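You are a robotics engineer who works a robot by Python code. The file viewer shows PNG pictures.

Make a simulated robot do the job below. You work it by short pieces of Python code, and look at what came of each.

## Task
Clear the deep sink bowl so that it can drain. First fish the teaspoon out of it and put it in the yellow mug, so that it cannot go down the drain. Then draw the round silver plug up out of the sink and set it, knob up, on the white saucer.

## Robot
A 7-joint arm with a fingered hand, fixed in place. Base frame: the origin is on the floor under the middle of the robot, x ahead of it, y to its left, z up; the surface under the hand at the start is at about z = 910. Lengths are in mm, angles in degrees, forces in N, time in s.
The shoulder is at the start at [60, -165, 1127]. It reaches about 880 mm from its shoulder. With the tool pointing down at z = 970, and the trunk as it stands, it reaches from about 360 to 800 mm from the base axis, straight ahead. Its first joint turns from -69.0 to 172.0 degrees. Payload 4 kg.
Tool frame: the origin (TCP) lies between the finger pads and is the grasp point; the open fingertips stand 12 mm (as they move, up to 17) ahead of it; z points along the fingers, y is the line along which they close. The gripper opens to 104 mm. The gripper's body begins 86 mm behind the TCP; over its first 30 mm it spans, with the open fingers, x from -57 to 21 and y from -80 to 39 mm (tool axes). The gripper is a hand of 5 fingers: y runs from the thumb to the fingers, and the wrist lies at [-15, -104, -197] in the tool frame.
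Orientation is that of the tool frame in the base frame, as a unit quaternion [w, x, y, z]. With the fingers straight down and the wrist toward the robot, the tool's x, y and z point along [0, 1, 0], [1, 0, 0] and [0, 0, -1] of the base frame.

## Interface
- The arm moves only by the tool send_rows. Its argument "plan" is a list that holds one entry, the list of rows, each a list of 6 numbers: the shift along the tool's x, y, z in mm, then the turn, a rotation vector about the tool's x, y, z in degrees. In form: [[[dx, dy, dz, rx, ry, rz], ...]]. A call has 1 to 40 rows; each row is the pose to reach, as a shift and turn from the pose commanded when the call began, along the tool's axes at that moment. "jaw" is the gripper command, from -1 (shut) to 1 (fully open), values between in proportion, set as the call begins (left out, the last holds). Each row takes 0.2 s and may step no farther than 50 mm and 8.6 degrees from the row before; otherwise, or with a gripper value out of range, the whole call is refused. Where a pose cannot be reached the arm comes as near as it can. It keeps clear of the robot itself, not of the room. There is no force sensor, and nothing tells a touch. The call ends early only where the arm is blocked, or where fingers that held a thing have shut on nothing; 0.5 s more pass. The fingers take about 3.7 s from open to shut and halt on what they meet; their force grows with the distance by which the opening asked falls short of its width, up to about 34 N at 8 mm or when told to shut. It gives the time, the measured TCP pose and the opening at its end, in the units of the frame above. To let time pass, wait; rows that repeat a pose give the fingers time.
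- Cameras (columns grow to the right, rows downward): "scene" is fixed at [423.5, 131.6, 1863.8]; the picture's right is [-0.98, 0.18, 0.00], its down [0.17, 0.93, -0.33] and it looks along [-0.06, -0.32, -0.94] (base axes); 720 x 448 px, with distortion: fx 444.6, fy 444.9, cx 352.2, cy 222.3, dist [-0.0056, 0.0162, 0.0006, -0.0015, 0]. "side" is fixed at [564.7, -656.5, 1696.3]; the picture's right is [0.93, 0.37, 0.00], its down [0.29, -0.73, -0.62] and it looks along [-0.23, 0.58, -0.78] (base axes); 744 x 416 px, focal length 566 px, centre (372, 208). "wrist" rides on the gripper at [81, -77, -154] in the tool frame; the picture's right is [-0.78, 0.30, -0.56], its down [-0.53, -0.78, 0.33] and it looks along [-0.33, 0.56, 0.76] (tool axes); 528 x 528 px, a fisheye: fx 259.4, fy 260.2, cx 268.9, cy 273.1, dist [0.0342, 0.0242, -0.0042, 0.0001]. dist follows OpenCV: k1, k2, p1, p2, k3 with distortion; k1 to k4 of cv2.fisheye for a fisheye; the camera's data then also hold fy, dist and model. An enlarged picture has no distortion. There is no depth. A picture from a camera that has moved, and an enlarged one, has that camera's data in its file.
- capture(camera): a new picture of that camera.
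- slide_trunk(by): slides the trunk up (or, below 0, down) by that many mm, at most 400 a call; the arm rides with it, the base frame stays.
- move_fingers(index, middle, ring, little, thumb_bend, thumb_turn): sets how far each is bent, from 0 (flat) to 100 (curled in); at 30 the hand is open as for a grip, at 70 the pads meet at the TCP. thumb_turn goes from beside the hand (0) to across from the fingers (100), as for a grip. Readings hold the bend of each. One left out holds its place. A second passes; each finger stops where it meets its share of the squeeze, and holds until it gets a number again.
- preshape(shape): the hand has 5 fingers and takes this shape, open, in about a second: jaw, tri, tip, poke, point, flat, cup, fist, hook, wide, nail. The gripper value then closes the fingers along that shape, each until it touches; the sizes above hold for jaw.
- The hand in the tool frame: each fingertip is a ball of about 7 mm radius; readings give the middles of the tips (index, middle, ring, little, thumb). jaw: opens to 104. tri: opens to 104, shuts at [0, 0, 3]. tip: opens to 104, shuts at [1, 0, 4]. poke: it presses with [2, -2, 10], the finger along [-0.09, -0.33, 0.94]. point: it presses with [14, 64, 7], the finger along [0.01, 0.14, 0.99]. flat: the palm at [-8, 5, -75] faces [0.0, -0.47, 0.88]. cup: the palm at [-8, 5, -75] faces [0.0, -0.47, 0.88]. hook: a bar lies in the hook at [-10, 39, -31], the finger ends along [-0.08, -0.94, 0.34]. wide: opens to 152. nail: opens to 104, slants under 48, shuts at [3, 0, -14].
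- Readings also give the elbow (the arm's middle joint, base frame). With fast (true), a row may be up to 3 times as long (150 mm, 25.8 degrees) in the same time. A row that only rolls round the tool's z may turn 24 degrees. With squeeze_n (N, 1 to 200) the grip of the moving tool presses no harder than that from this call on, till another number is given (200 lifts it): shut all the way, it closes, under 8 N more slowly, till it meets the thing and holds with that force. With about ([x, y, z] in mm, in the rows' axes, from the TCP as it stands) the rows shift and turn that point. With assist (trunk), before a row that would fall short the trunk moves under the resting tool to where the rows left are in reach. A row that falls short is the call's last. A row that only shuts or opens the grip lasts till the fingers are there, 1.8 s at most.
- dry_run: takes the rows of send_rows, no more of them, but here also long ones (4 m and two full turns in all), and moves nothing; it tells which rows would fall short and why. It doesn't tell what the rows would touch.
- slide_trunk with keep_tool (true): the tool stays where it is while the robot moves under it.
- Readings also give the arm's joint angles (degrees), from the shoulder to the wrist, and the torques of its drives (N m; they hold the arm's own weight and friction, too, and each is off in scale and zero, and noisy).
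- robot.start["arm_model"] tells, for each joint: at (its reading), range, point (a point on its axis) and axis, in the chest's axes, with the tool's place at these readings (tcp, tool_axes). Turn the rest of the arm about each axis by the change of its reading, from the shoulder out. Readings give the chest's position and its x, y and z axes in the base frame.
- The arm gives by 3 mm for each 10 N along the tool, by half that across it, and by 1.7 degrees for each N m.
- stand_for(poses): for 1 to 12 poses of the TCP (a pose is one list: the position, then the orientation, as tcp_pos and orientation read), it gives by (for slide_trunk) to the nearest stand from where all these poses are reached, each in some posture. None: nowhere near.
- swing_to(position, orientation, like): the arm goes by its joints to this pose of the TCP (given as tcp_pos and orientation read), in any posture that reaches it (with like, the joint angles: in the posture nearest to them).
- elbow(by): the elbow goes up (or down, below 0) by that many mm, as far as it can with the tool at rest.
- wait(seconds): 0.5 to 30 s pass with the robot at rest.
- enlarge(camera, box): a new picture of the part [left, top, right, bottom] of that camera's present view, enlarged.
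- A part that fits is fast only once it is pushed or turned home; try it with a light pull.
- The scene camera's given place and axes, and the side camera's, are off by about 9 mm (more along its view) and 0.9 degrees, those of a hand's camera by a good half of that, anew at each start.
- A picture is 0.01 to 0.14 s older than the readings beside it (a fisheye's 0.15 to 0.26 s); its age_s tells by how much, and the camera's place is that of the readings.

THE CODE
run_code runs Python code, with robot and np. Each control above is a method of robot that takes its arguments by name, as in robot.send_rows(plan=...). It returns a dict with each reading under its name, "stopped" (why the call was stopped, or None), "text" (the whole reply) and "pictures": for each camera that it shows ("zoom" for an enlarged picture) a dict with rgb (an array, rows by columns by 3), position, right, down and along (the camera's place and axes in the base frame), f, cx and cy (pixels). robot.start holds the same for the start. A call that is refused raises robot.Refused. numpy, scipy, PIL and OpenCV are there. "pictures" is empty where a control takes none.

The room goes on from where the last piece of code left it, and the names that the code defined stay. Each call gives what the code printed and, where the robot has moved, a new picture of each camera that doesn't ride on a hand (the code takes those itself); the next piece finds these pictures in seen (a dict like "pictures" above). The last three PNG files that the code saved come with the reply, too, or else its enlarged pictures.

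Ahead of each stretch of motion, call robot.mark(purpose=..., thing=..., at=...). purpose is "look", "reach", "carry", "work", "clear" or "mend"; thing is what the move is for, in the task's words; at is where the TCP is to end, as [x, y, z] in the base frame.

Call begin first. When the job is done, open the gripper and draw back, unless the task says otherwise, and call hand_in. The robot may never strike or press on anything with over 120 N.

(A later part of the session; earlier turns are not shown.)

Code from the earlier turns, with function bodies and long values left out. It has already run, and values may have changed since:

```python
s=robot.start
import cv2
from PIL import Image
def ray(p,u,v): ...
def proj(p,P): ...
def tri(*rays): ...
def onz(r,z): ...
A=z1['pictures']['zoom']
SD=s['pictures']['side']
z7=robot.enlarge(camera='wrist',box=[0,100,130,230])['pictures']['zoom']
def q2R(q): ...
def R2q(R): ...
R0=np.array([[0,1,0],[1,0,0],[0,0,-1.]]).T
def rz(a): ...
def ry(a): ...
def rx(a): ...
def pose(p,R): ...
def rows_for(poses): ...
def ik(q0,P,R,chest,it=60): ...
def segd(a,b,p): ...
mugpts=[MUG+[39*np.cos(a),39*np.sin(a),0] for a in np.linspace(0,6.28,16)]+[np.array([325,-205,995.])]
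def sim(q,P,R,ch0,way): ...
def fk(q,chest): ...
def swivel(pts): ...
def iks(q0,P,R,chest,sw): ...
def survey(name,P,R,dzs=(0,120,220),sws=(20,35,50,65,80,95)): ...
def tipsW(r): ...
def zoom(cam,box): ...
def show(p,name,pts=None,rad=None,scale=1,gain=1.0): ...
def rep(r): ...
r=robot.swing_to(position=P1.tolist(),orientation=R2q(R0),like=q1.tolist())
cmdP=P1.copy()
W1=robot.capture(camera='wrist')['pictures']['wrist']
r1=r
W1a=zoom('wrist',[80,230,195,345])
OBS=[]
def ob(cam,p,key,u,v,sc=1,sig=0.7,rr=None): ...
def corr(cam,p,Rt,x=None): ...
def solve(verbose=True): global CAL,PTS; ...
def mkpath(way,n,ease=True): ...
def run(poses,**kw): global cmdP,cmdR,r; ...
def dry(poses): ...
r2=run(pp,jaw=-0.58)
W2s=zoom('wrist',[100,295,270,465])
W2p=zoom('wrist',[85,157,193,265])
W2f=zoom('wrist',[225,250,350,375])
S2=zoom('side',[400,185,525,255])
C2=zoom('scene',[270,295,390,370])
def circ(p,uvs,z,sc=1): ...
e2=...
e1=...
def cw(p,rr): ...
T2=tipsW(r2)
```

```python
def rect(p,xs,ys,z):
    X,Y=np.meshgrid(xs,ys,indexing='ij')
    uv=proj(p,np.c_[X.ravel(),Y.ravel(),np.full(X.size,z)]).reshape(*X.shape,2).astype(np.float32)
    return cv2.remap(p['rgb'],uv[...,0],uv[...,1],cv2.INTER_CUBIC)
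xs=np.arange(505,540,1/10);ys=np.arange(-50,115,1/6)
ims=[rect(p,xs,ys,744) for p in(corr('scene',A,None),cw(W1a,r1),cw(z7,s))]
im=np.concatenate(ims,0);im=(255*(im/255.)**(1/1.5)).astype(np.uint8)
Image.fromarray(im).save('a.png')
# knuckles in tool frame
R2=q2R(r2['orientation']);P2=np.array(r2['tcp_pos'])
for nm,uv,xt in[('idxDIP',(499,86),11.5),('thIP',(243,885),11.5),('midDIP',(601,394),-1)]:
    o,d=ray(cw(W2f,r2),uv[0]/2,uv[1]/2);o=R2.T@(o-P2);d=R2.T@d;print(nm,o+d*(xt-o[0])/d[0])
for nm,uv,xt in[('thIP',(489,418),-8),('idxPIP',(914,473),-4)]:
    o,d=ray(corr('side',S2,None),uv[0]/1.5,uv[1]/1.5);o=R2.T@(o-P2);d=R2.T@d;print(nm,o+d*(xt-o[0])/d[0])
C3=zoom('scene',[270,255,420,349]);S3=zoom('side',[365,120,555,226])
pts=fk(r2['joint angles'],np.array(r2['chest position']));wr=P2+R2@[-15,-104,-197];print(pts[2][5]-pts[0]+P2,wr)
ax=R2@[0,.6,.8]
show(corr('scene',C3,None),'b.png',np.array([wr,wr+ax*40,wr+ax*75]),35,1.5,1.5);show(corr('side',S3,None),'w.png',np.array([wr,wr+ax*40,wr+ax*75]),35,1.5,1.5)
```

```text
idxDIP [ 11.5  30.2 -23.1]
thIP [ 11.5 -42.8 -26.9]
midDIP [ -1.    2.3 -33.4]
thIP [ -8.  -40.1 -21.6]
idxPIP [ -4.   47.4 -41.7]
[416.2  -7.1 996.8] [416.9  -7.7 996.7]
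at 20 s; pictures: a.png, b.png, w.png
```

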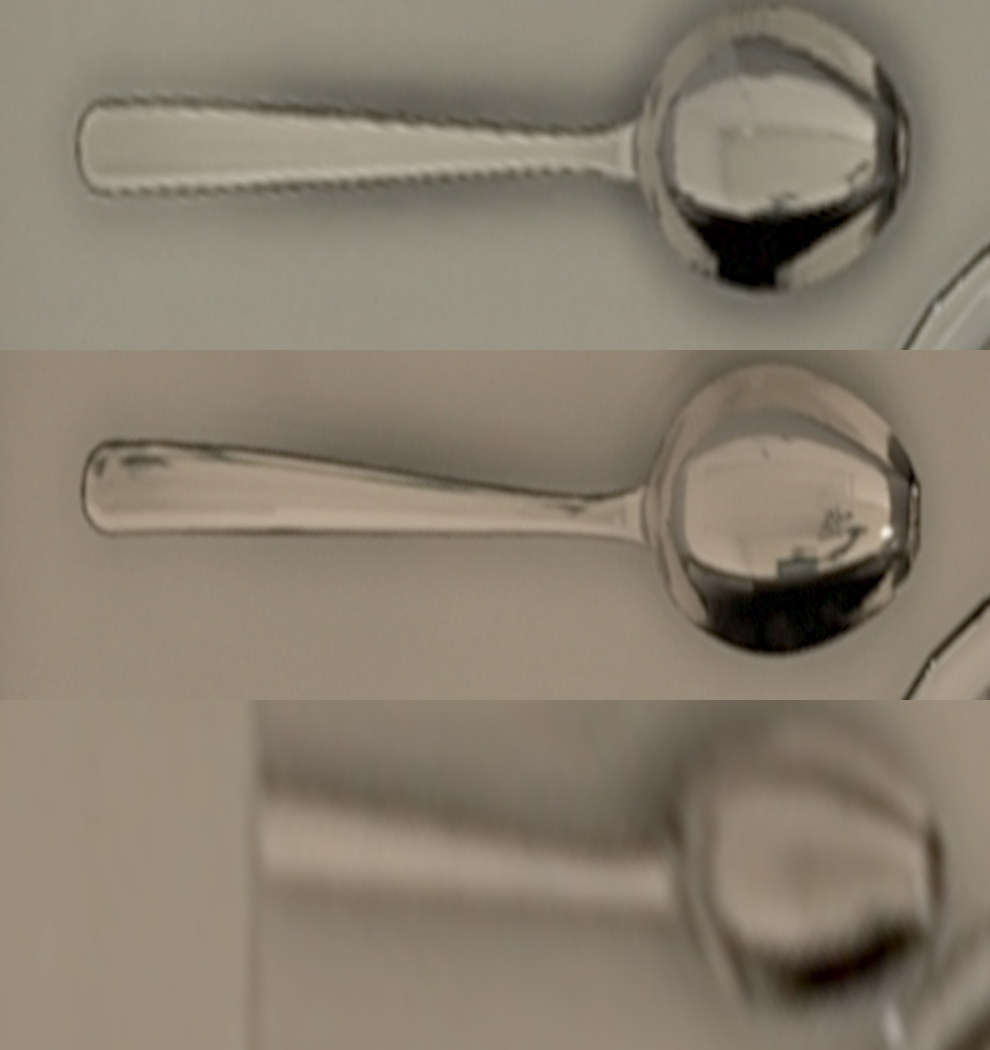

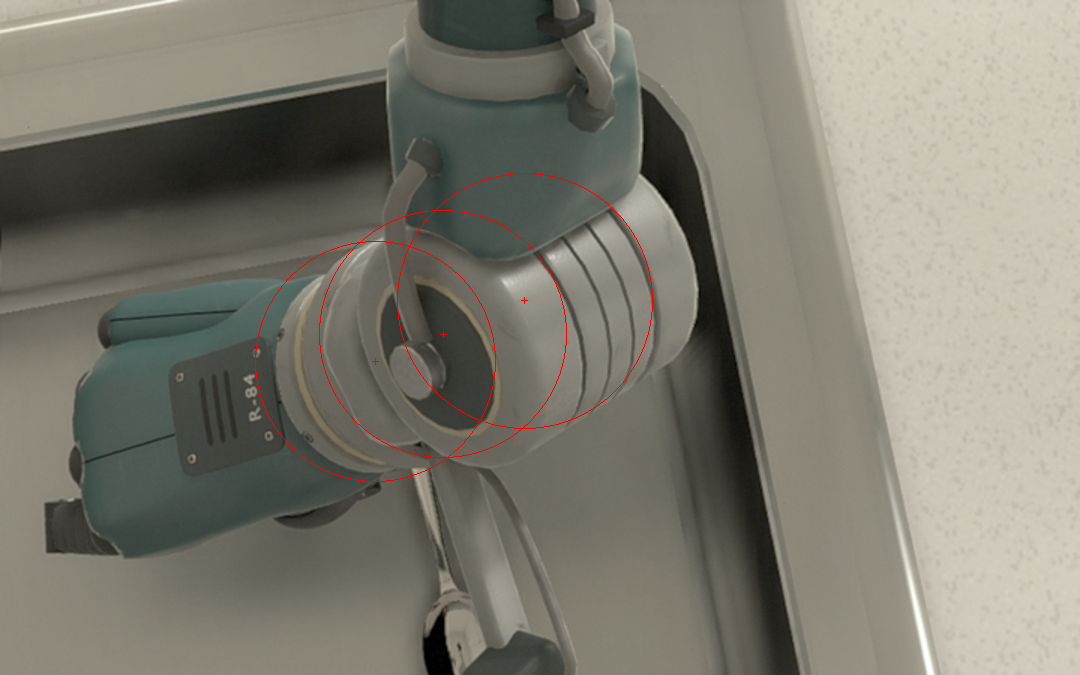

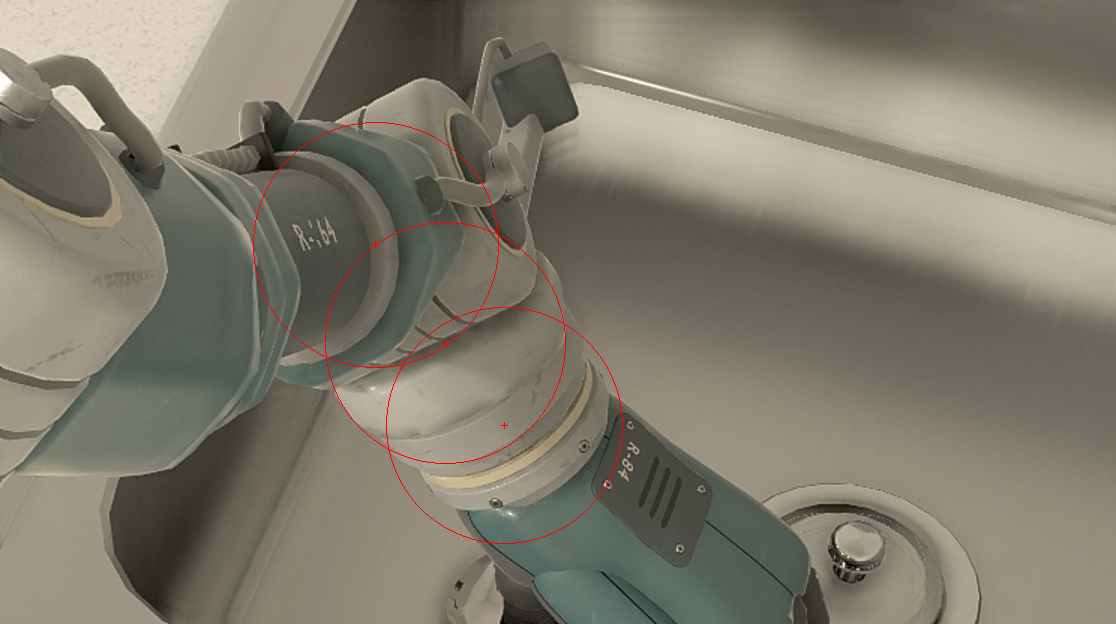

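```python
C3c=corr('scene',C3,None)
for z in (910,915): print([onz(ray(C3c,u/1.5,v/1.5),z) for u,v in[(712,215),(800,660),(10,150),(380,83)]])
SDc=corr('side',SD,None);print([onz(ray(SDc,u,v),913) for u,v in[(384,206),(443,84)]])
print([onz(ray(cw(W1,r1),u/2,v/2),913) for u,v in[(100,810),(310,905)]])
def cyl(c,a,rad,l0,l1):
    a=a/np.linalg.norm(a);u=np.cross(a,[0.3,0.2,1]);u/=np.linalg.norm(u);v=np.cross(a,u)
    return np.array([c+a*l+rad*(np.cos(t)*u+np.sin(t)*v) for l in np.linspace(l0,l1,9) for t in np.linspace(0,6.28,24)])
def body(P,R,el):
    wr=P+R@[-15,-104,-197];ax=R@[0,.6,.8];fa=(wr-el)/np.linalg.norm(wr-el)
    return np.r_[cyl(wr,np.cross(fa,ax),35,-38,38),cyl(wr,ax,37,15,58),cyl(wr,ax,31,58,90),cyl(wr,-fa,38,0,250),cyl(P+R@[81,-77,-154],R@[-.33,.56,.76],20,-30,5)]
def clear(X,xr=360,zr=915): 
    return np.min(np.where((X[:,0]<xr)&(X[:,2]<zr),-np.minimum(xr-X[:,0],zr-X[:,2]),np.hypot(np.maximum(X[:,0]-xr,0),np.maximum(X[:,2]-zr,0))))
G=np.array([458.2,14,754.]);PIN=np.array([2.7,0,-14.5]);ch=np.array(r['chest position'])
for yaw in (4,12,20):
    for tilt in (0,8,11,14,17):
        R=rz(yaw)@R0@rx(tilt);P=G-R@PIN
        q,e=iks(r['joint angles'],P,R,ch,72);el=fk(q,ch)[2][3];X=body(P,R,el)
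        print(yaw,tilt,P,P+R@[-15,-104,-197],round(clear(X),1),q,round(e),el,round(min(np.linalg.norm(X-m,axis=1).min() for m in mugpts)))
print(swivel(fk(r['joint angles'],ch)[2]))
```

```text
[array([355. , -36.5, 910. ]), array([355.7,  96.3, 910. ]), array([562.2, -96. , 910. ]), array([447.5, -95.6, 910. ])]
[array([355.4, -35.6, 915. ]), array([356.1,  96.5, 915. ]), array([561.5, -94.8, 915. ]), array([447.4, -94.5, 915. ])]
[array([358.4, -61.5, 913. ]), array([356.5, 296.6, 913. ])]
[array([353. ,  79.7, 913. ]), array([353.2, -35.7, 913. ])]
4 0 [458.4  11.3 739.5] [355.7 -10.9 936.5] -24.4 [  62.7   15.1 -129.    85.9   11.2  -56.7  119.3] 0 [ 353.  -237.2 1163.8] 40
4 8 [456.4  11.2 739.6] [382.   -9.1 949.2] -6.1 [  64.3   15.4 -126.8   84.1   23.5  -51.3  109.8] 0 [ 357.5 -238.2 1172.4] 45
4 11 [455.6  11.1 739.8] [392.3  -8.3 953. ] 2.1 [  64.7   15.3 -126.    83.    28.7  -49.6  105.6] 0 [ 358.9 -237.7 1174.9] 46
4 14 [454.9  11.1 739.9] [402.8  -7.6 956.2] 12.6 [  65.1   15.1 -125.3   81.7   34.1  -48.2  101. ] 0 [ 360.2 -236.7 1176.9] 47
4 17 [454.2  11.  740.1] [413.4  -6.9 958.9] 24.5 [  65.4   14.9 -124.6   80.2   39.8  -47.1   96.2] 0 [ 361.3 -235.1 1178.4] 49
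12 0 [458.8  11.4 739.5] [360.2 -24.9 936.5] -22.6 [  62.3   17.6 -127.9   86.3    7.5  -51.2  113.2] 0 [ 349.1 -251.1 1163.7] 33
12 8 [456.8  10.9 739.6] [386.  -19.4 949.2] -2.1 [  64.    17.1 -126.    84.2   21.7  -46.8  102.4] 0 [ 354.8 -247.9 1172.4] 37
12 11 [456.1  10.8 739.8] [396.1 -17.3 953. ] 4.6 [  64.5   16.7 -125.4   83.1   27.5  -45.6   97.8] 0 [ 356.7 -245.8 1174.9] 39
12 14 [455.3  10.6 739.9] [406.4 -15.1 956.2] 14.7 [  65.    16.3 -124.7   81.7   33.6  -44.6   92.9] 0 [ 358.5 -243.2 1176.9] 41
12 17 [454.6  10.5 740.1] [416.8 -12.9 958.9] 24.0 [  65.3   15.8 -124.1   80.    39.8  -44.    87.7] 0 [ 360.1 -240.1 1178.4] 45
20 0 [459.1  11.5 739.5] [366.5 -38.2 936.5] -24.3 [  61.9   19.8 -126.6   86.2    4.7  -45.2  106.6] 0 [ 344.9 -263.7 1163.7] 22
20 8 [457.2  10.8 739.6] [391.3 -29.2 949.2] -7.9 [  63.8   18.6 -125.2   84.    20.9  -42.    94.4] 0 [ 352.2 -256.5 1172.4] 30
20 11 [456.5  10.5 739.8] [401.  -25.6 953. ] -1.5 [  64.3   18.  -124.6   82.8   27.3  -41.3   89.3] 0 [ 354.6 -252.9 1174.8] 33
20 14 [455.8  10.3 739.9] [410.9 -22.  956.2] 6.1 [  64.8   17.3 -124.1   81.4   34.   -40.9   84. ] 0 [ 356.9 -248.9 1176.8] 37
20 17 [455.1  10.  740.1] [420.9 -18.4 958.9] 14.8 [  65.2   16.5 -123.6   79.7   40.6  -40.8   78.5] 0 [ 358.9 -244.3 1178.4] 41
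71.9554740803834
at 20 s; pictures: none, as the robot has not moved
```

```python
RG=rz(3.6)@R0@rx(14)
robot.mark(purpose='reach',thing='teaspoon',at=[455,10,741])
Pp=np.array([458.2,13,780.])-RG@PIN
pp=mkpath([([480,8,790],rz(3)@R0@rx(11)),(Pp,RG)],8)
dry(pp)
r3=run(pp,jaw=-0.65)
W3=robot.capture(camera='wrist')['pictures']['wrist']
W3s=zoom('wrist',[110,215,330,435]);S4=zoom('side',[400,195,525,265]);C4=zoom('scene',[290,255,440,349])
show(cw(W3s,r3),'a.png',tipsW(r3)[[0,4]],7,2,1.7);show(corr('side',S4,None),'b.png',tipsW(r3)[[0,4]],7,1.5,1.6);show(C4,'w.png',None,None,1.5,1.5)
print(tipsW(r3)[[0,4]])
```

```text
every row is in reach
fingertips at the last pose, as now bent (base frame): [[476.0, 14.0, 775.0], [463.0, 2.0, 812.0], [463.0, -14.0, 821.0], [464.0, -25.0, 828.0], [440.0, 11.0, 785.0]]
{'stopped': None, 'time': 21.6, 'tcp_pos': [456.2, 9.2, 766.6], 'orientation': [-0.086, 0.681, 0.722, -0.089], 'grip_width': 19.0, 'bend': [72.0, 93.0, 95.0, 96.0, 50.0, 100.0], 'fingertips': [[2.8, 17.0, -14.2], [-9.0, -4.4, -47.2], [-25.4, -7.3, -55.3], [-36.8, -7.8, -62.4], [2.6, -17.3, -15.1]], 'joint angles': [67.2, 17.3, -122.9, 86.4, 35.8, -51.8, 99.5], 'joint torques': [15.84, -0.34, 5.97, 2.04, -0.49, -0.16, 0.0], 'elbow': [358.1, -251.5, 1189.3], 'chest position': [3.3, -2.4, 1326.5]}
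cmd [454.9  10.1 765.9] err [ 1.3 -0.9  0.7] [ 0.2  0.2 -0.3]
[[476.   13.1 776.2]
 [443.   11.  785.5]]
at 22 s; pictures: scene, side, a.png, b.png, w.png
```

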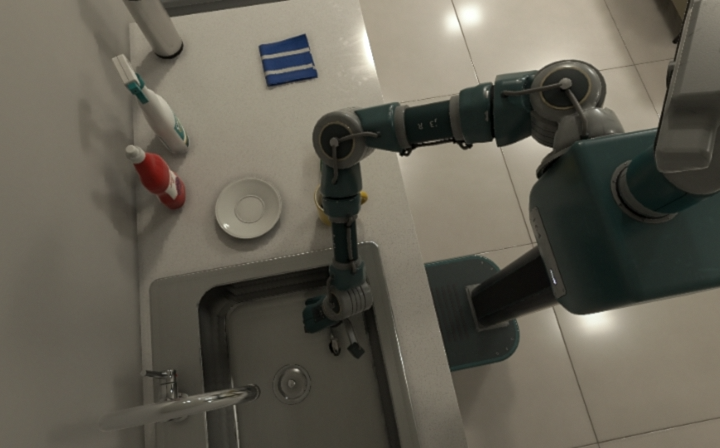

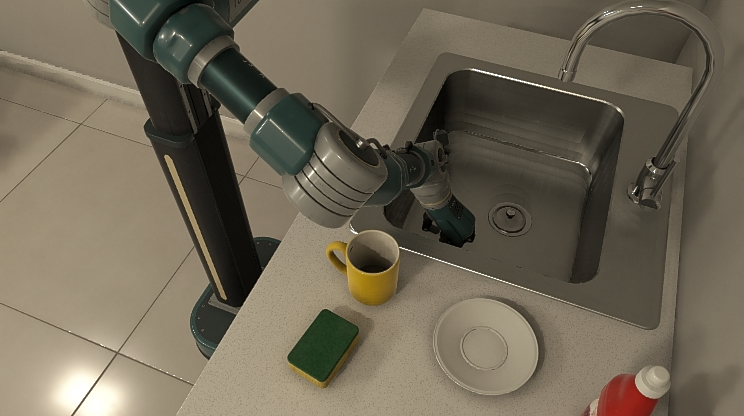

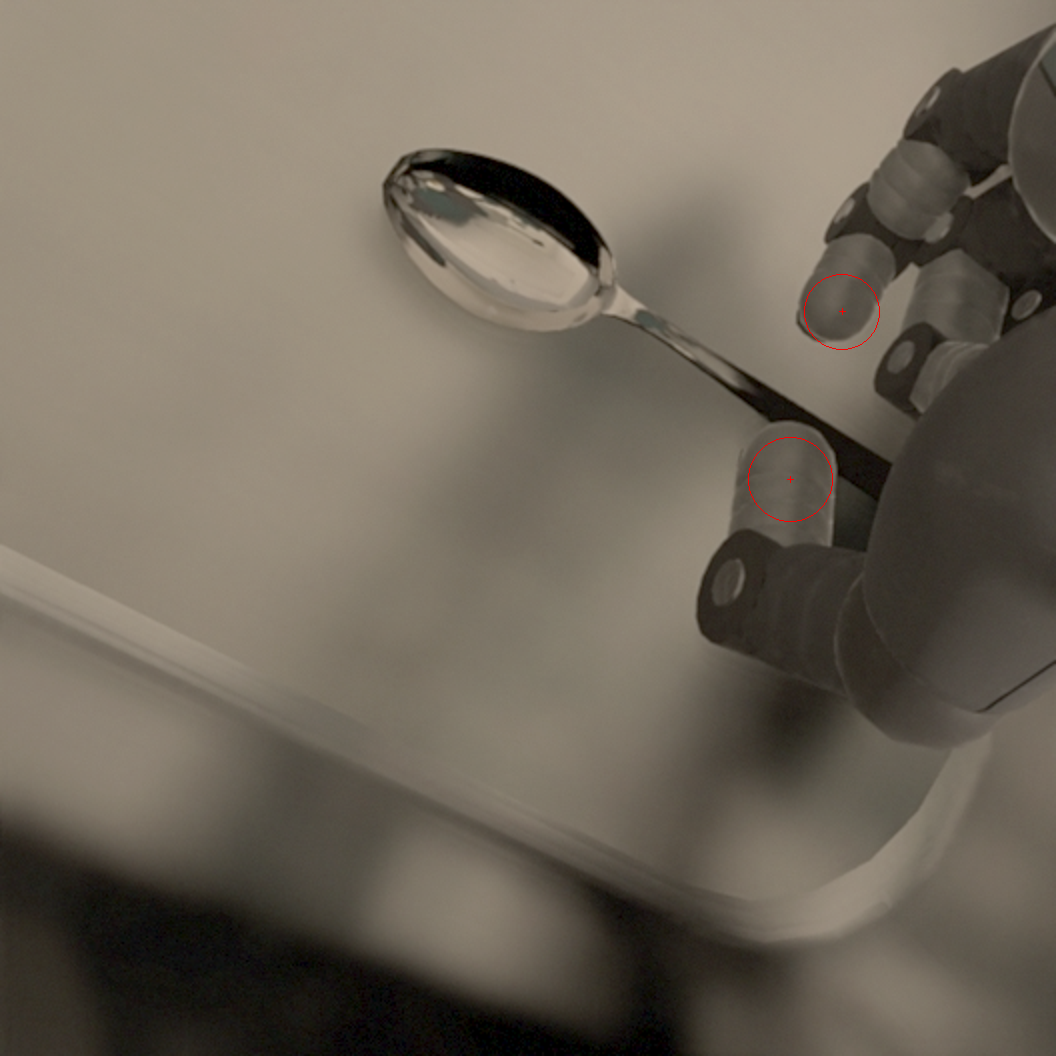

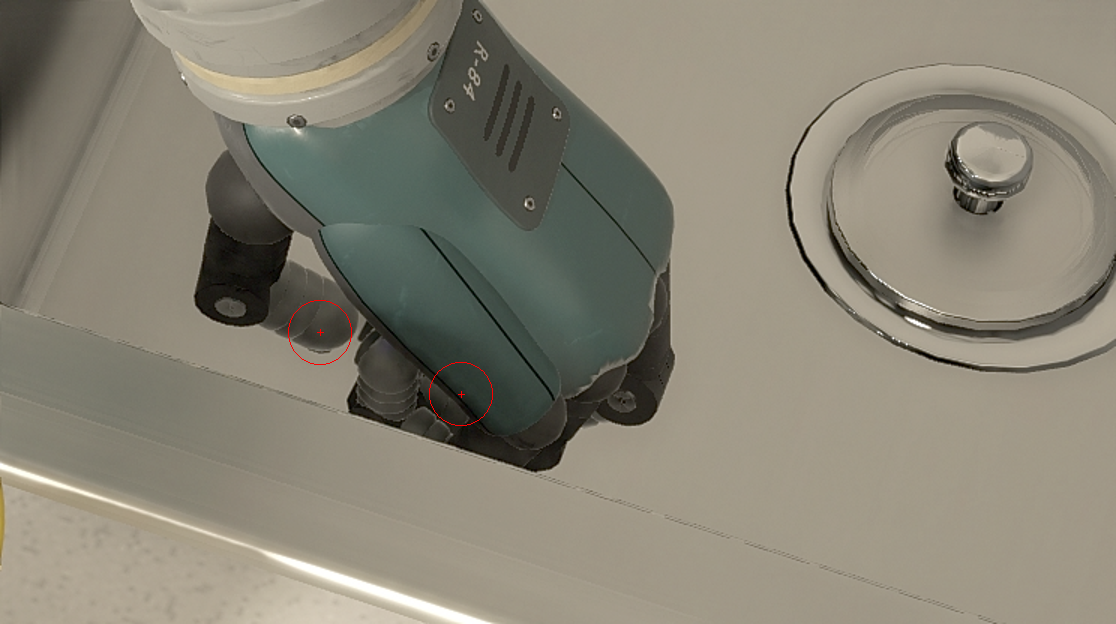

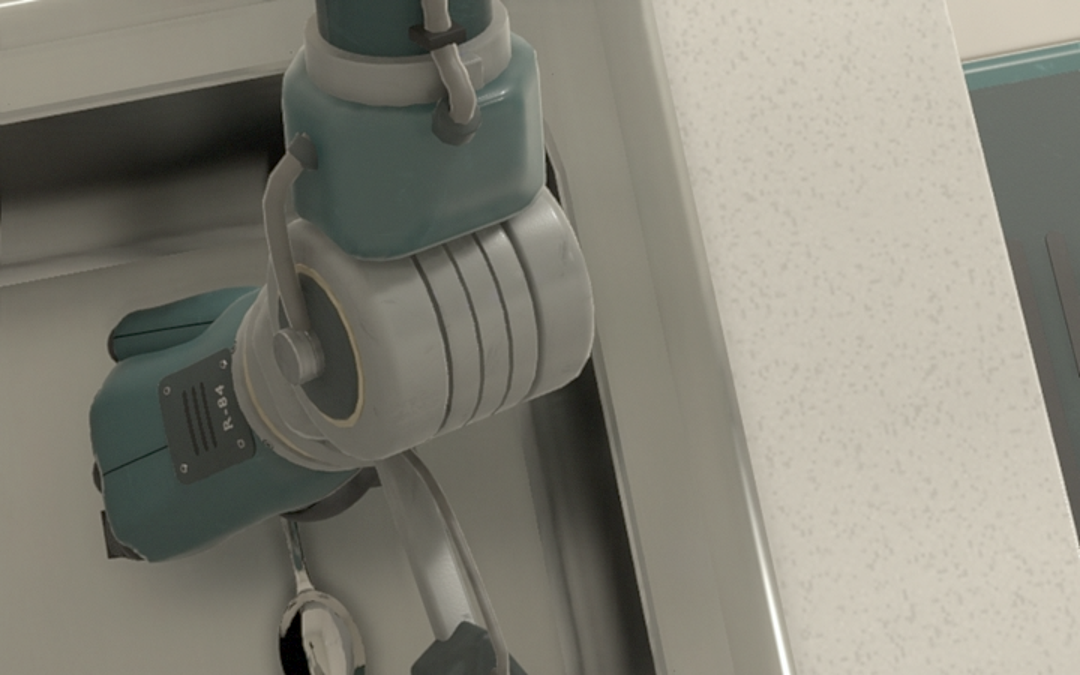

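```python
n3=tri(ray(cw(W3s,r3),614/2,296/2),ray(cw(W2s,r2),538/2,378/2),ray(corr('side',S2,None),411/1.5,409/1.5));print(n3)
print([onz(ray(cw(W3s,r3),u/2,v/2),z) for u,v,z in[(392,168,752),(614,296,752.6),(740,381,751),(880,478,747)]])
pp=mkpath([(cmdP+[-1.0,0,-25],RG)],6)
r4=run(pp)
print(tipsW(r4)[[0,4]])
W4f=zoom('wrist',[215,245,345,375])
show(cw(W4f,r4),'a.png',None,7,2,2.0)
```

```text
(array([457.4,  45.9, 753.8]), [1.8, 1.4, 0.7])
[array([455.8,  91.1, 752. ]), array([459.5,  45.7, 752.6]), array([460.4,  14.1, 751. ]), array([461.4, -27.2, 747. ])]
{'stopped': None, 'time': 23.2, 'tcp_pos': [455.5, 9.3, 740.6], 'orientation': [-0.085, 0.681, 0.722, -0.089], 'grip_width': 19.0, 'bend': [72.0, 93.0, 95.0, 96.0, 50.0, 100.0], 'fingertips': [[2.8, 17.0, -14.2], [-9.0, -4.4, -47.2], [-25.4, -7.3, -55.3], [-36.8, -7.8, -62.4], [2.6, -17.3, -15.1]], 'joint angles': [63.8, 16.0, -122.7, 81.5, 34.0, -49.6, 99.1], 'joint torques': [15.67, -0.73, 5.66, 1.66, -0.28, 0.05, -0.08], 'elbow': [354.8, -242.5, 1171.2], 'chest position': [3.1, -2.4, 1326.5]}
cmd [453.9  10.1 740.9] err [ 1.6 -0.8 -0.3] [ 0.1  0.1 -0.3]
[[475.3  13.2 750.2]
 [442.3  11.1 759.5]]
at 23 s; pictures: scene, side, a.png
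```

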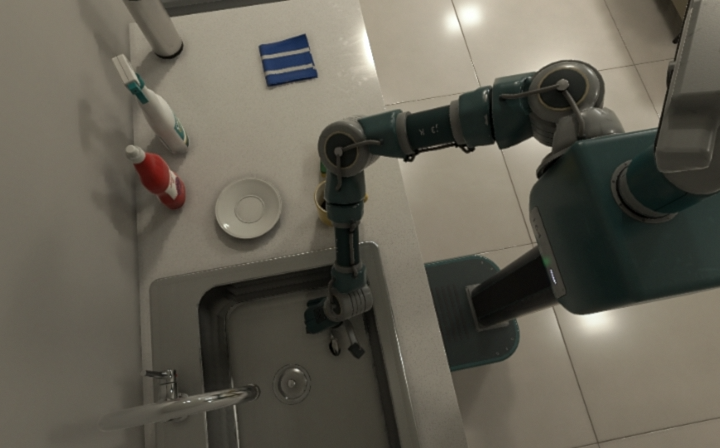

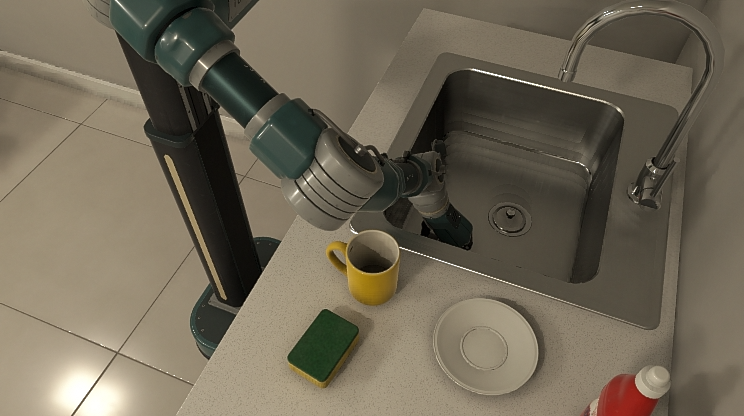

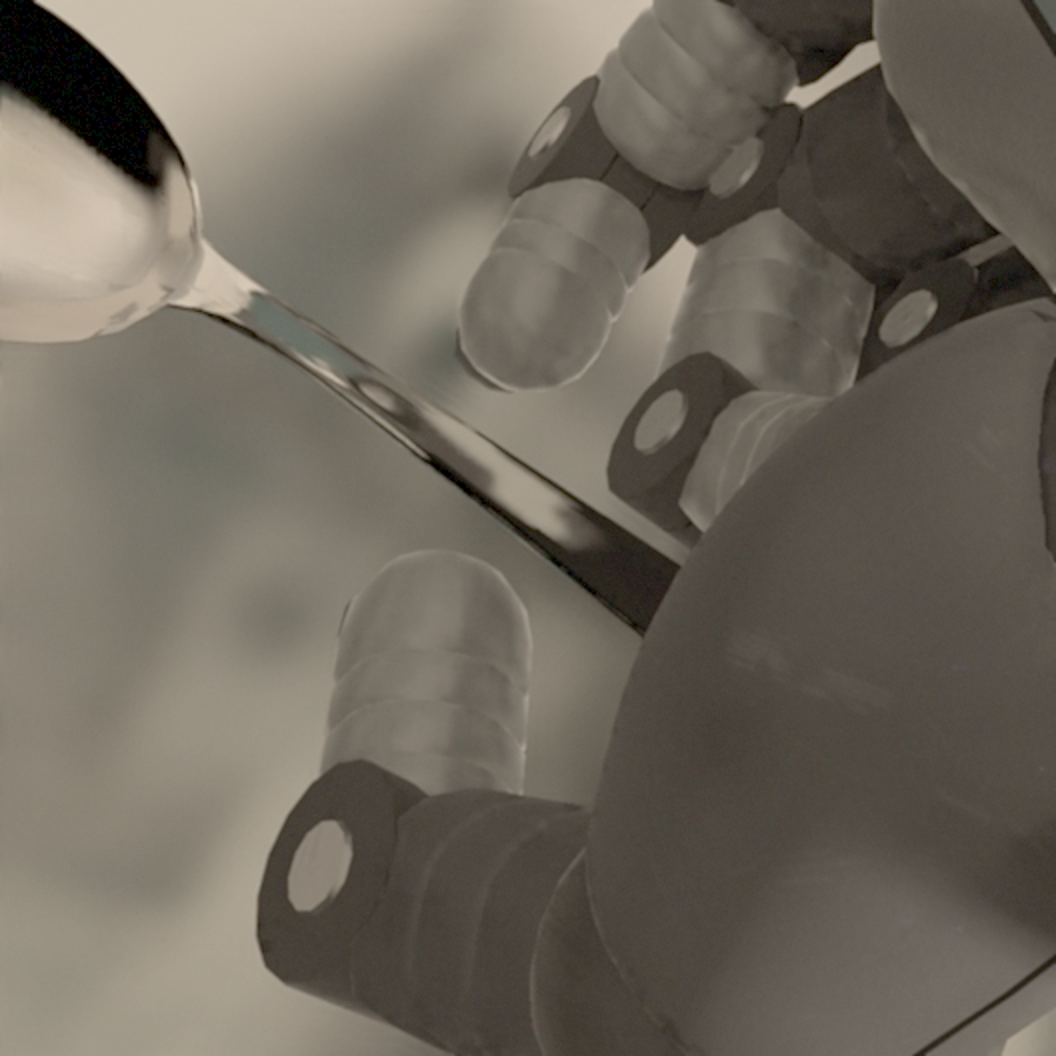

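```python
r5=run(mkpath([(cmdP+[0,0,-4],RG)],2))
print(tipsW(r5)[[0,4]])
r6=run([(cmdP,RG)],jaw=-1,squeeze_n=5)
print(r6['text'],tipsW(r6)[[0,4]])
W6f=zoom('wrist',[215,245,345,375])
show(W6f,'a.png',None,7,2,2.0)
```

```text
{'stopped': None, 'time': 24.1, 'tcp_pos': [454.1, 10.6, 737.6], 'orientation': [-0.085, 0.681, 0.722, -0.088], 'grip_width': 19.0, 'bend': [73.0, 93.0, 95.0, 96.0, 50.0, 100.0], 'fingertips': [[3.6, 15.5, -13.6], [-9.0, -4.4, -47.2], [-25.4, -7.3, -55.3], [-36.8, -7.8, -62.4], [2.6, -17.3, -15.1]], 'joint angles': [63.4, 15.8, -122.7, 81.2, 33.6, -49.5, 99.3], 'joint torques': [14.22, -0.6, 4.77, 1.54, -0.28, -0.11, -0.05], 'elbow': [353.0, -241.1, 1168.4], 'chest position': [3.1, -1.5, 1326.8]}
cmd [453.9  10.1 736.9] err [0.2 0.5 0.7] [ 0.2  0.1 -0.3]
[[472.2  15.2 747. ]
 [440.9  12.4 756.5]]
{'stopped': None, 'time': 25.9, 'tcp_pos': [454.1, 9.9, 736.8], 'orientation': [-0.086, 0.681, 0.722, -0.089], 'grip_width': 1.3, 'bend': [76.0, 97.0, 99.0, 100.0, 50.0, 100.0], 'fingertips': [[5.3, 4.5, -14.1], [-8.4, -4.0, -53.2], [-25.2, -7.2, -60.6], [-36.3, -8.0, -66.9], [3.2, -10.6, -16.1]], 'joint angles': [63.4, 15.8, -122.7, 81.1, 33.8, -49.5, 99.2], 'joint torques': [15.69, -0.45, 5.63, 1.65, -0.36, -0.01, -0.03], 'elbow': [352.5, -239.3, 1167.1], 'chest position': [3.3, -1.6, 1326.8]}
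cmd [453.9  10.1 736.9] err [ 0.2 -0.2 -0.1] [ 0.2  0.2 -0.3]
time: 25.9
tcp_pos: [454.1, 9.9, 736.8]
orientation: [-0.086, 0.681, 0.722, -0.089]
grip_width: 1.3
shape: nail
bend: [76.0, 97.0, 99.0, 100.0, 50.0, 100.0]
fingertips: [[5.3, 4.5, -14.1], [-8.4, -4.0, -53.2], [-25.2, -7.2, -60.6], [-36.3, -8.0, -66.9], [3.2, -10.6, -16.1]]
joint angles: [63.4, 15.8, -122.7, 81.1, 33.8, -49.5, 99.2]
joint torques: [15.69, -0.45, 5.63, 1.65, -0.36, -0.01, -0.03]
elbow: [352.5, -239.3, 1167.1]
joints allow a turn about the tool's z of: [100.0, -110.0]
trunk travel left (down, up): [-822.0, 88.0]
chest position: [3.3, -1.6, 1326.8]
chest axes: [[1.0, -0.0001, -0.0025], [0.0001, 1.0, 0.0016], [0.0025, -0.0016, 1.0]] [[461.6  15.6 749.4]
 [447.6  12.7 755. ]]
at 26 s; pictures: scene, side, a.png
```

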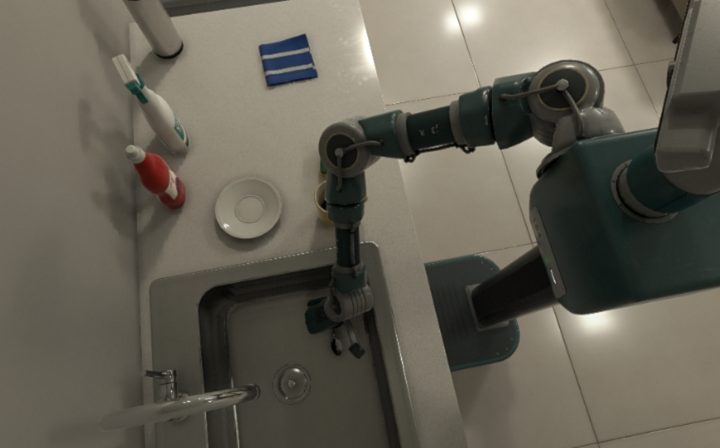

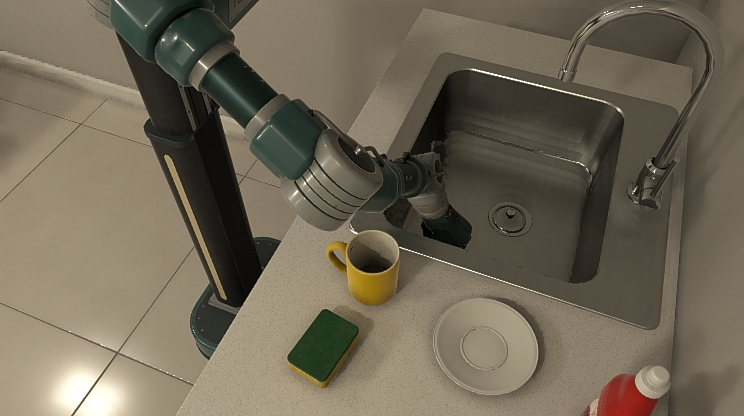

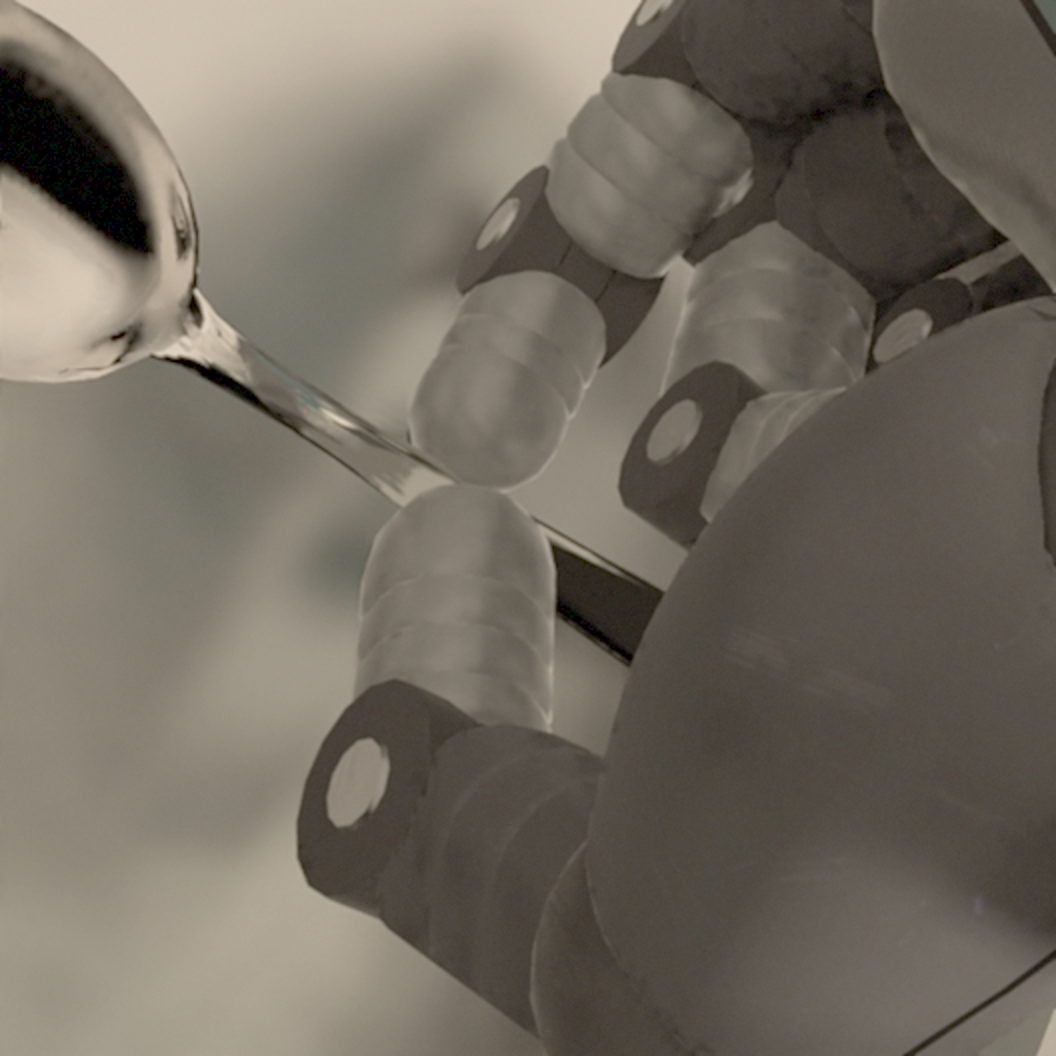

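```python
W6z=zoom('wrist',[245,275,305,335]);show(W6z,'b.png',None,7,1.5,2.0)
robot.mark(purpose='carry',thing='teaspoon',at=[399,-245,1015])
r7=run(mkpath([(cmdP+[0,0,24],RG)],3,ease=False))
W7f=zoom('wrist',[165,215,345,395])
show(W7f,'a.png',None,7,2,2.0)
```

```text
{'stopped': None, 'time': 27.0, 'tcp_pos': [453.1, 9.2, 760.5], 'orientation': [-0.086, 0.681, 0.722, -0.089], 'grip_width': 0.0, 'bend': [76.0, 100.0, 100.0, 100.0, 50.0, 100.0], 'fingertips': [[4.8, 4.1, -13.8], [-8.7, -3.7, -57.2], [-25.1, -5.7, -64.4], [-37.1, -6.1, -69.0], [2.9, -9.8, -14.8]], 'joint angles': [66.3, 17.2, -122.8, 85.6, 35.0, -51.5, 99.6], 'joint torques': [16.29, -0.29, 6.38, 1.8, -0.32, -0.1, -0.04], 'elbow': [356.8, -248.9, 1184.7], 'chest position': [3.9, -1.9, 1328.5]}
cmd [453.9  10.1 760.9] err [-0.8 -0.9 -0.4] [ 0.2  0.2 -0.3]
at 27 s; pictures: scene, side, b.png, a.png
```

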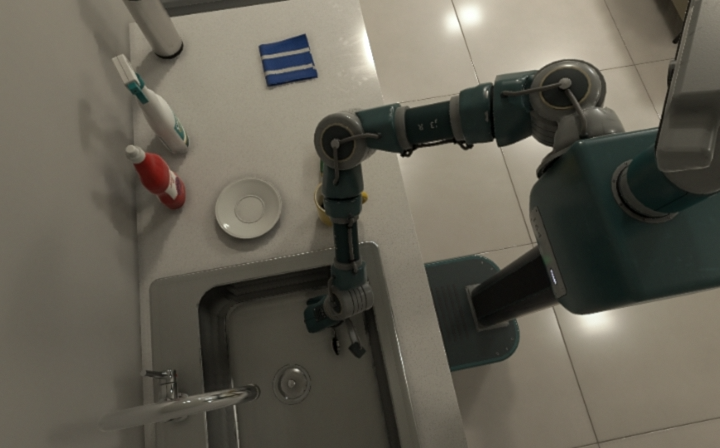

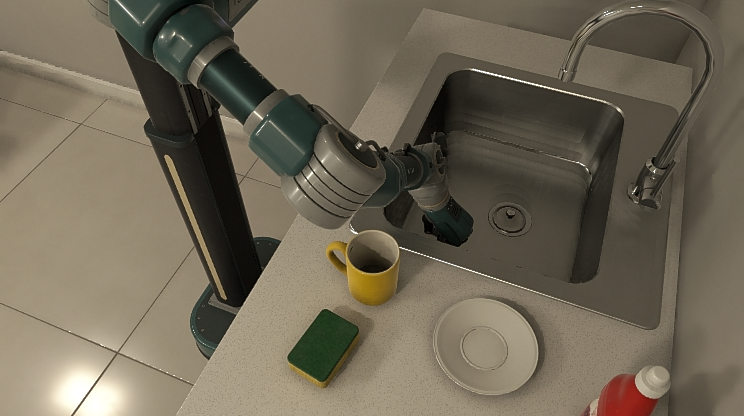

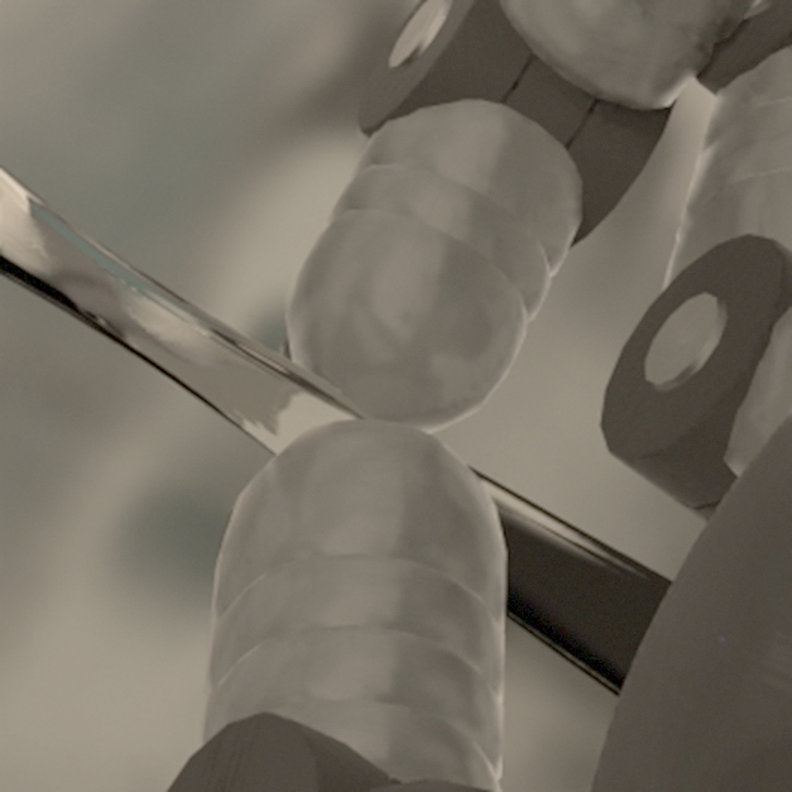

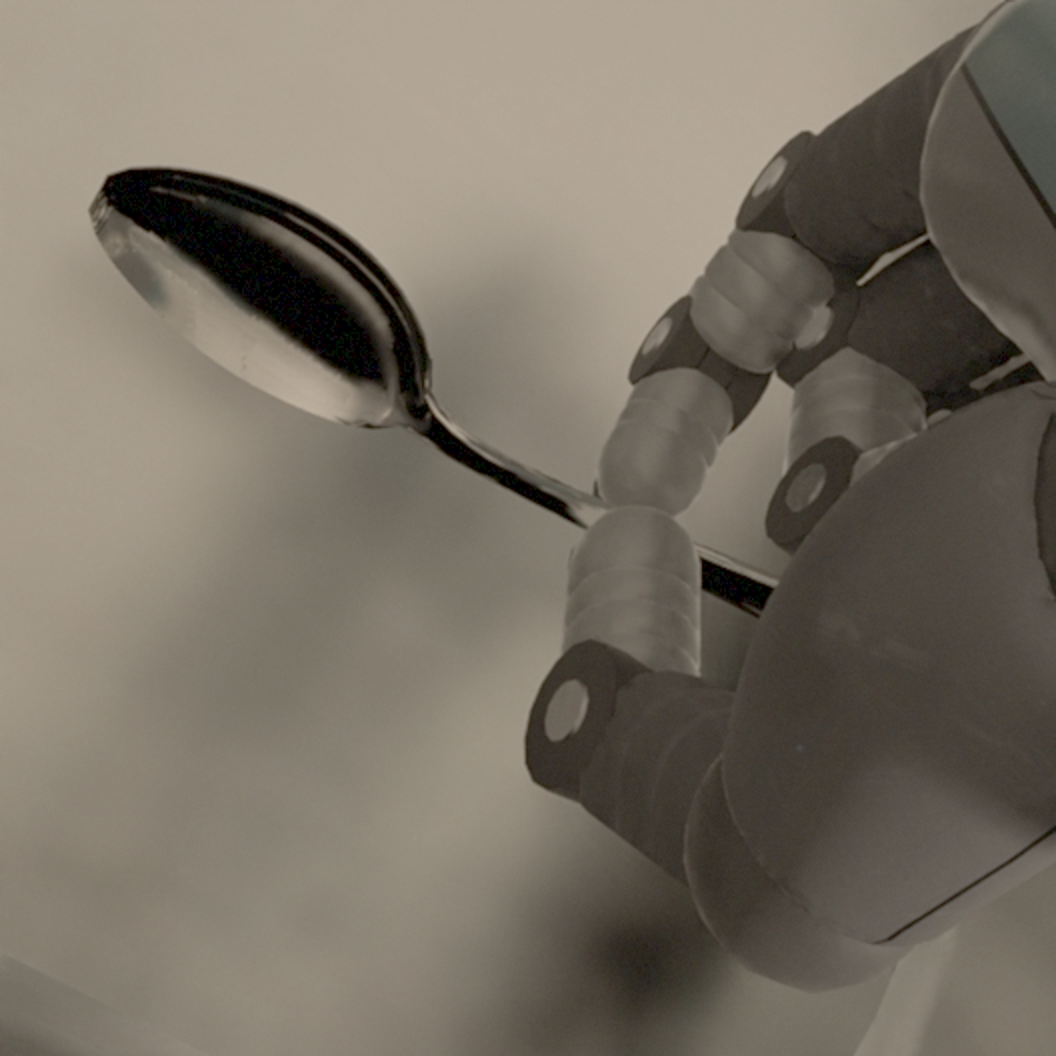

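```python
C7=zoom('scene',[280,305,400,380]);S7=zoom('side',[400,195,525,265])
show(C7,'a.png',None,None,1.5,1.6);show(S7,'b.png',None,None,1.5,1.6)
print(tipsW(r7)[[0,4]])
for z in (740,750,760,770,780): print(z,[onz(ray(cw(W7f,r7),u/2,v/2),z) for u,v in[(97,200),(428,412),(600,515),(765,598)]])
W7g=zoom('wrist',[165,215,345,395]);show(W7g,'w.png',None,7,2,2.0)
```

```text
[[460.2  14.4 772.9]
 [447.1  11.7 777.3]]
740 [array([456.8,  88.8, 740. ]), array([458.9,  35.1, 740. ]), array([461. ,   3.4, 740. ]), array([465.5, -29. , 740. ])]
750 [array([454.4,  88.6, 750. ]), array([456.4,  37.7, 750. ]), array([458.5,   7.7, 750. ]), array([462.7, -23.1, 750. ])]
760 [array([452.1,  88.3, 760. ]), array([453.9,  40.2, 760. ]), array([455.9,  11.9, 760. ]), array([459.9, -17.1, 760. ])]
770 [array([449.7,  88. , 770. ]), array([451.5,  42.8, 770. ]), array([453.3,  16.2, 770. ]), array([457.1, -11.1, 770. ])]
780 [array([447.3,  87.8, 780. ]), array([449. ,  45.4, 780. ]), array([450.7,  20.4, 780. ]), array([454.2,  -5.2, 780. ])]
at 27 s; pictures: a.png, b.png, w.png
```

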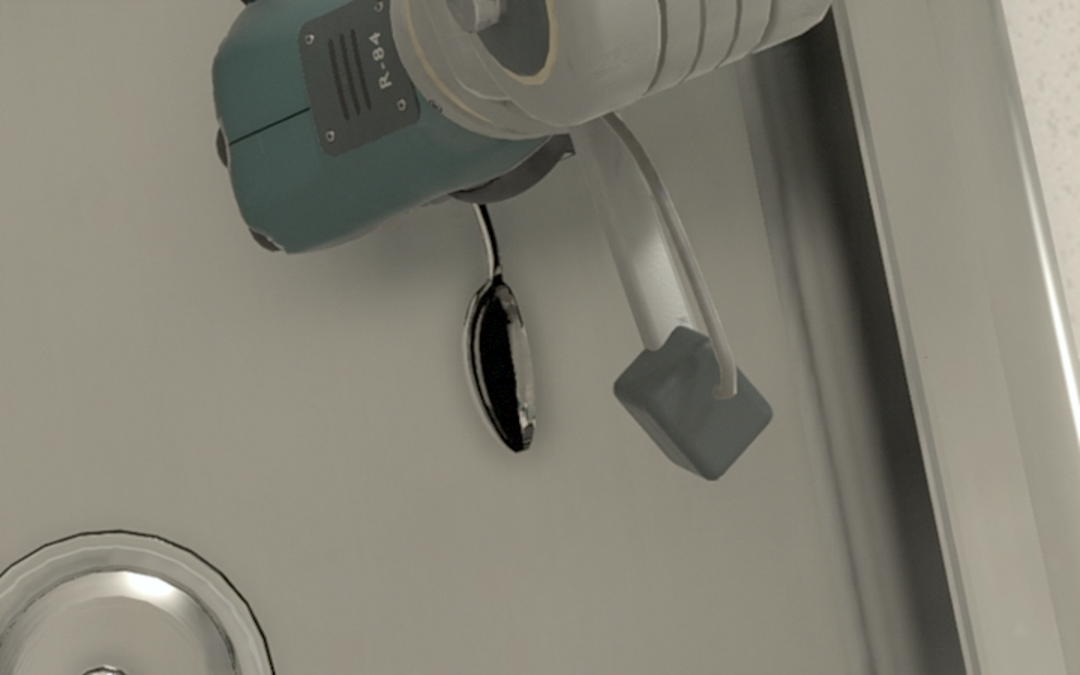

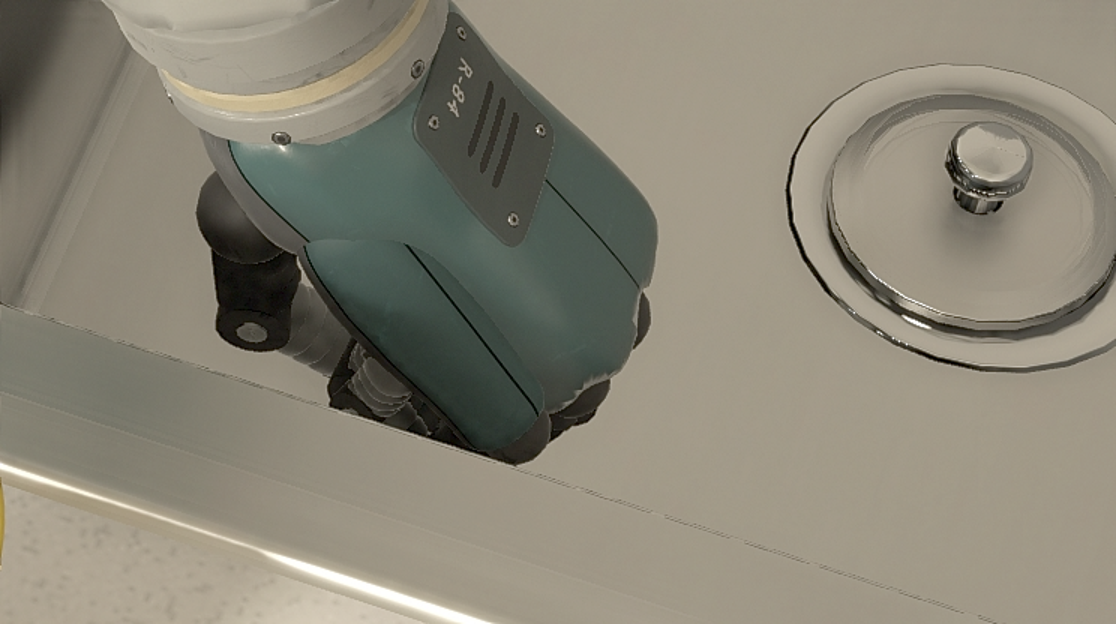

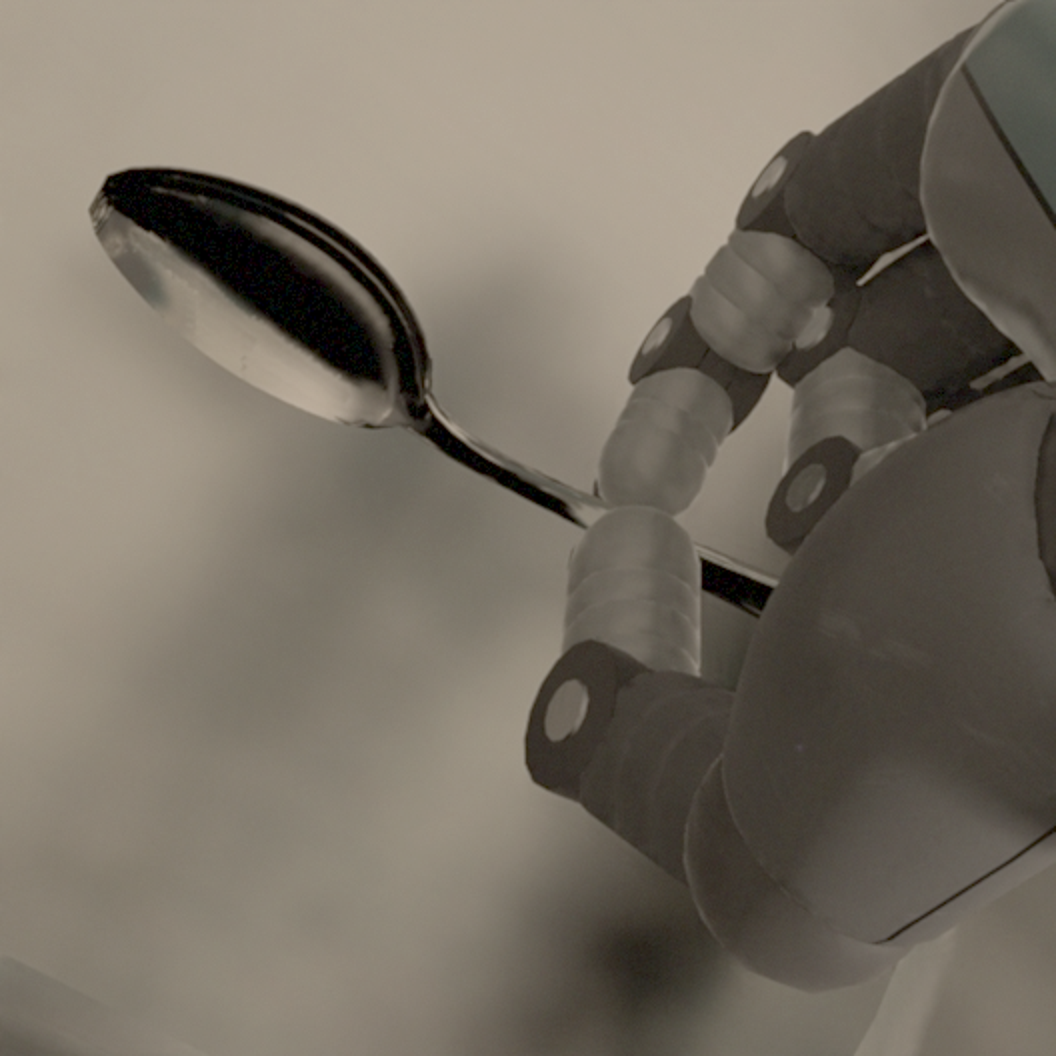

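```python
C7c=corr('scene',C7,None)
print(tri(ray(C7c,498/1.5,276/1.5),ray(cw(W7f,r7),428/2,412/2)),tri(ray(C7c,523/1.5,451/1.5),ray(cw(W7f,r7),97/2,200/2)))
r8=run(mkpath([(cmdP+[0,0,35],RG),(cmdP+[6,0,80],RG)],10,ease=False))
W8f=zoom('wrist',[165,215,345,395]);S8=zoom('side',[400,180,525,250]);C8=zoom('scene',[280,295,400,370])
show(W8f,'a.png',None,7,2,2.0);show(S8,'b.png',None,None,1.5,1.6);show(C8,'w.png',None,None,1.5,1.6)
```

```text
(array([448.3,  45.9, 782.5]), [0.1, 0.1]) (array([450.2,  89.2, 766.5]), [1.2, 1.2])
{'stopped': None, 'time': 29.5, 'tcp_pos': [460.5, 9.5, 841.1], 'orientation': [-0.085, 0.681, 0.722, -0.089], 'grip_width': 0.0, 'bend': [76.0, 100.0, 100.0, 100.0, 50.0, 100.0], 'fingertips': [[4.0, 3.3, -13.7], [-8.7, -3.7, -57.2], [-24.9, -5.4, -64.4], [-37.1, -6.1, -69.0], [3.2, -8.7, -15.2]], 'joint angles': [75.8, 21.1, -120.9, 97.6, 41.6, -57.6, 97.9], 'joint torques': [16.4, -0.64, 6.27, 1.37, -0.37, 0.03, 0.05], 'elbow': [370.8, -272.1, 1238.3], 'chest position': [3.9, -2.2, 1328.1]}
cmd [459.9  10.1 840.9] err [ 0.6 -0.6  0.2] [ 0.1  0.1 -0.3]
at 30 s; pictures: scene, side, a.png, b.png, w.png
```

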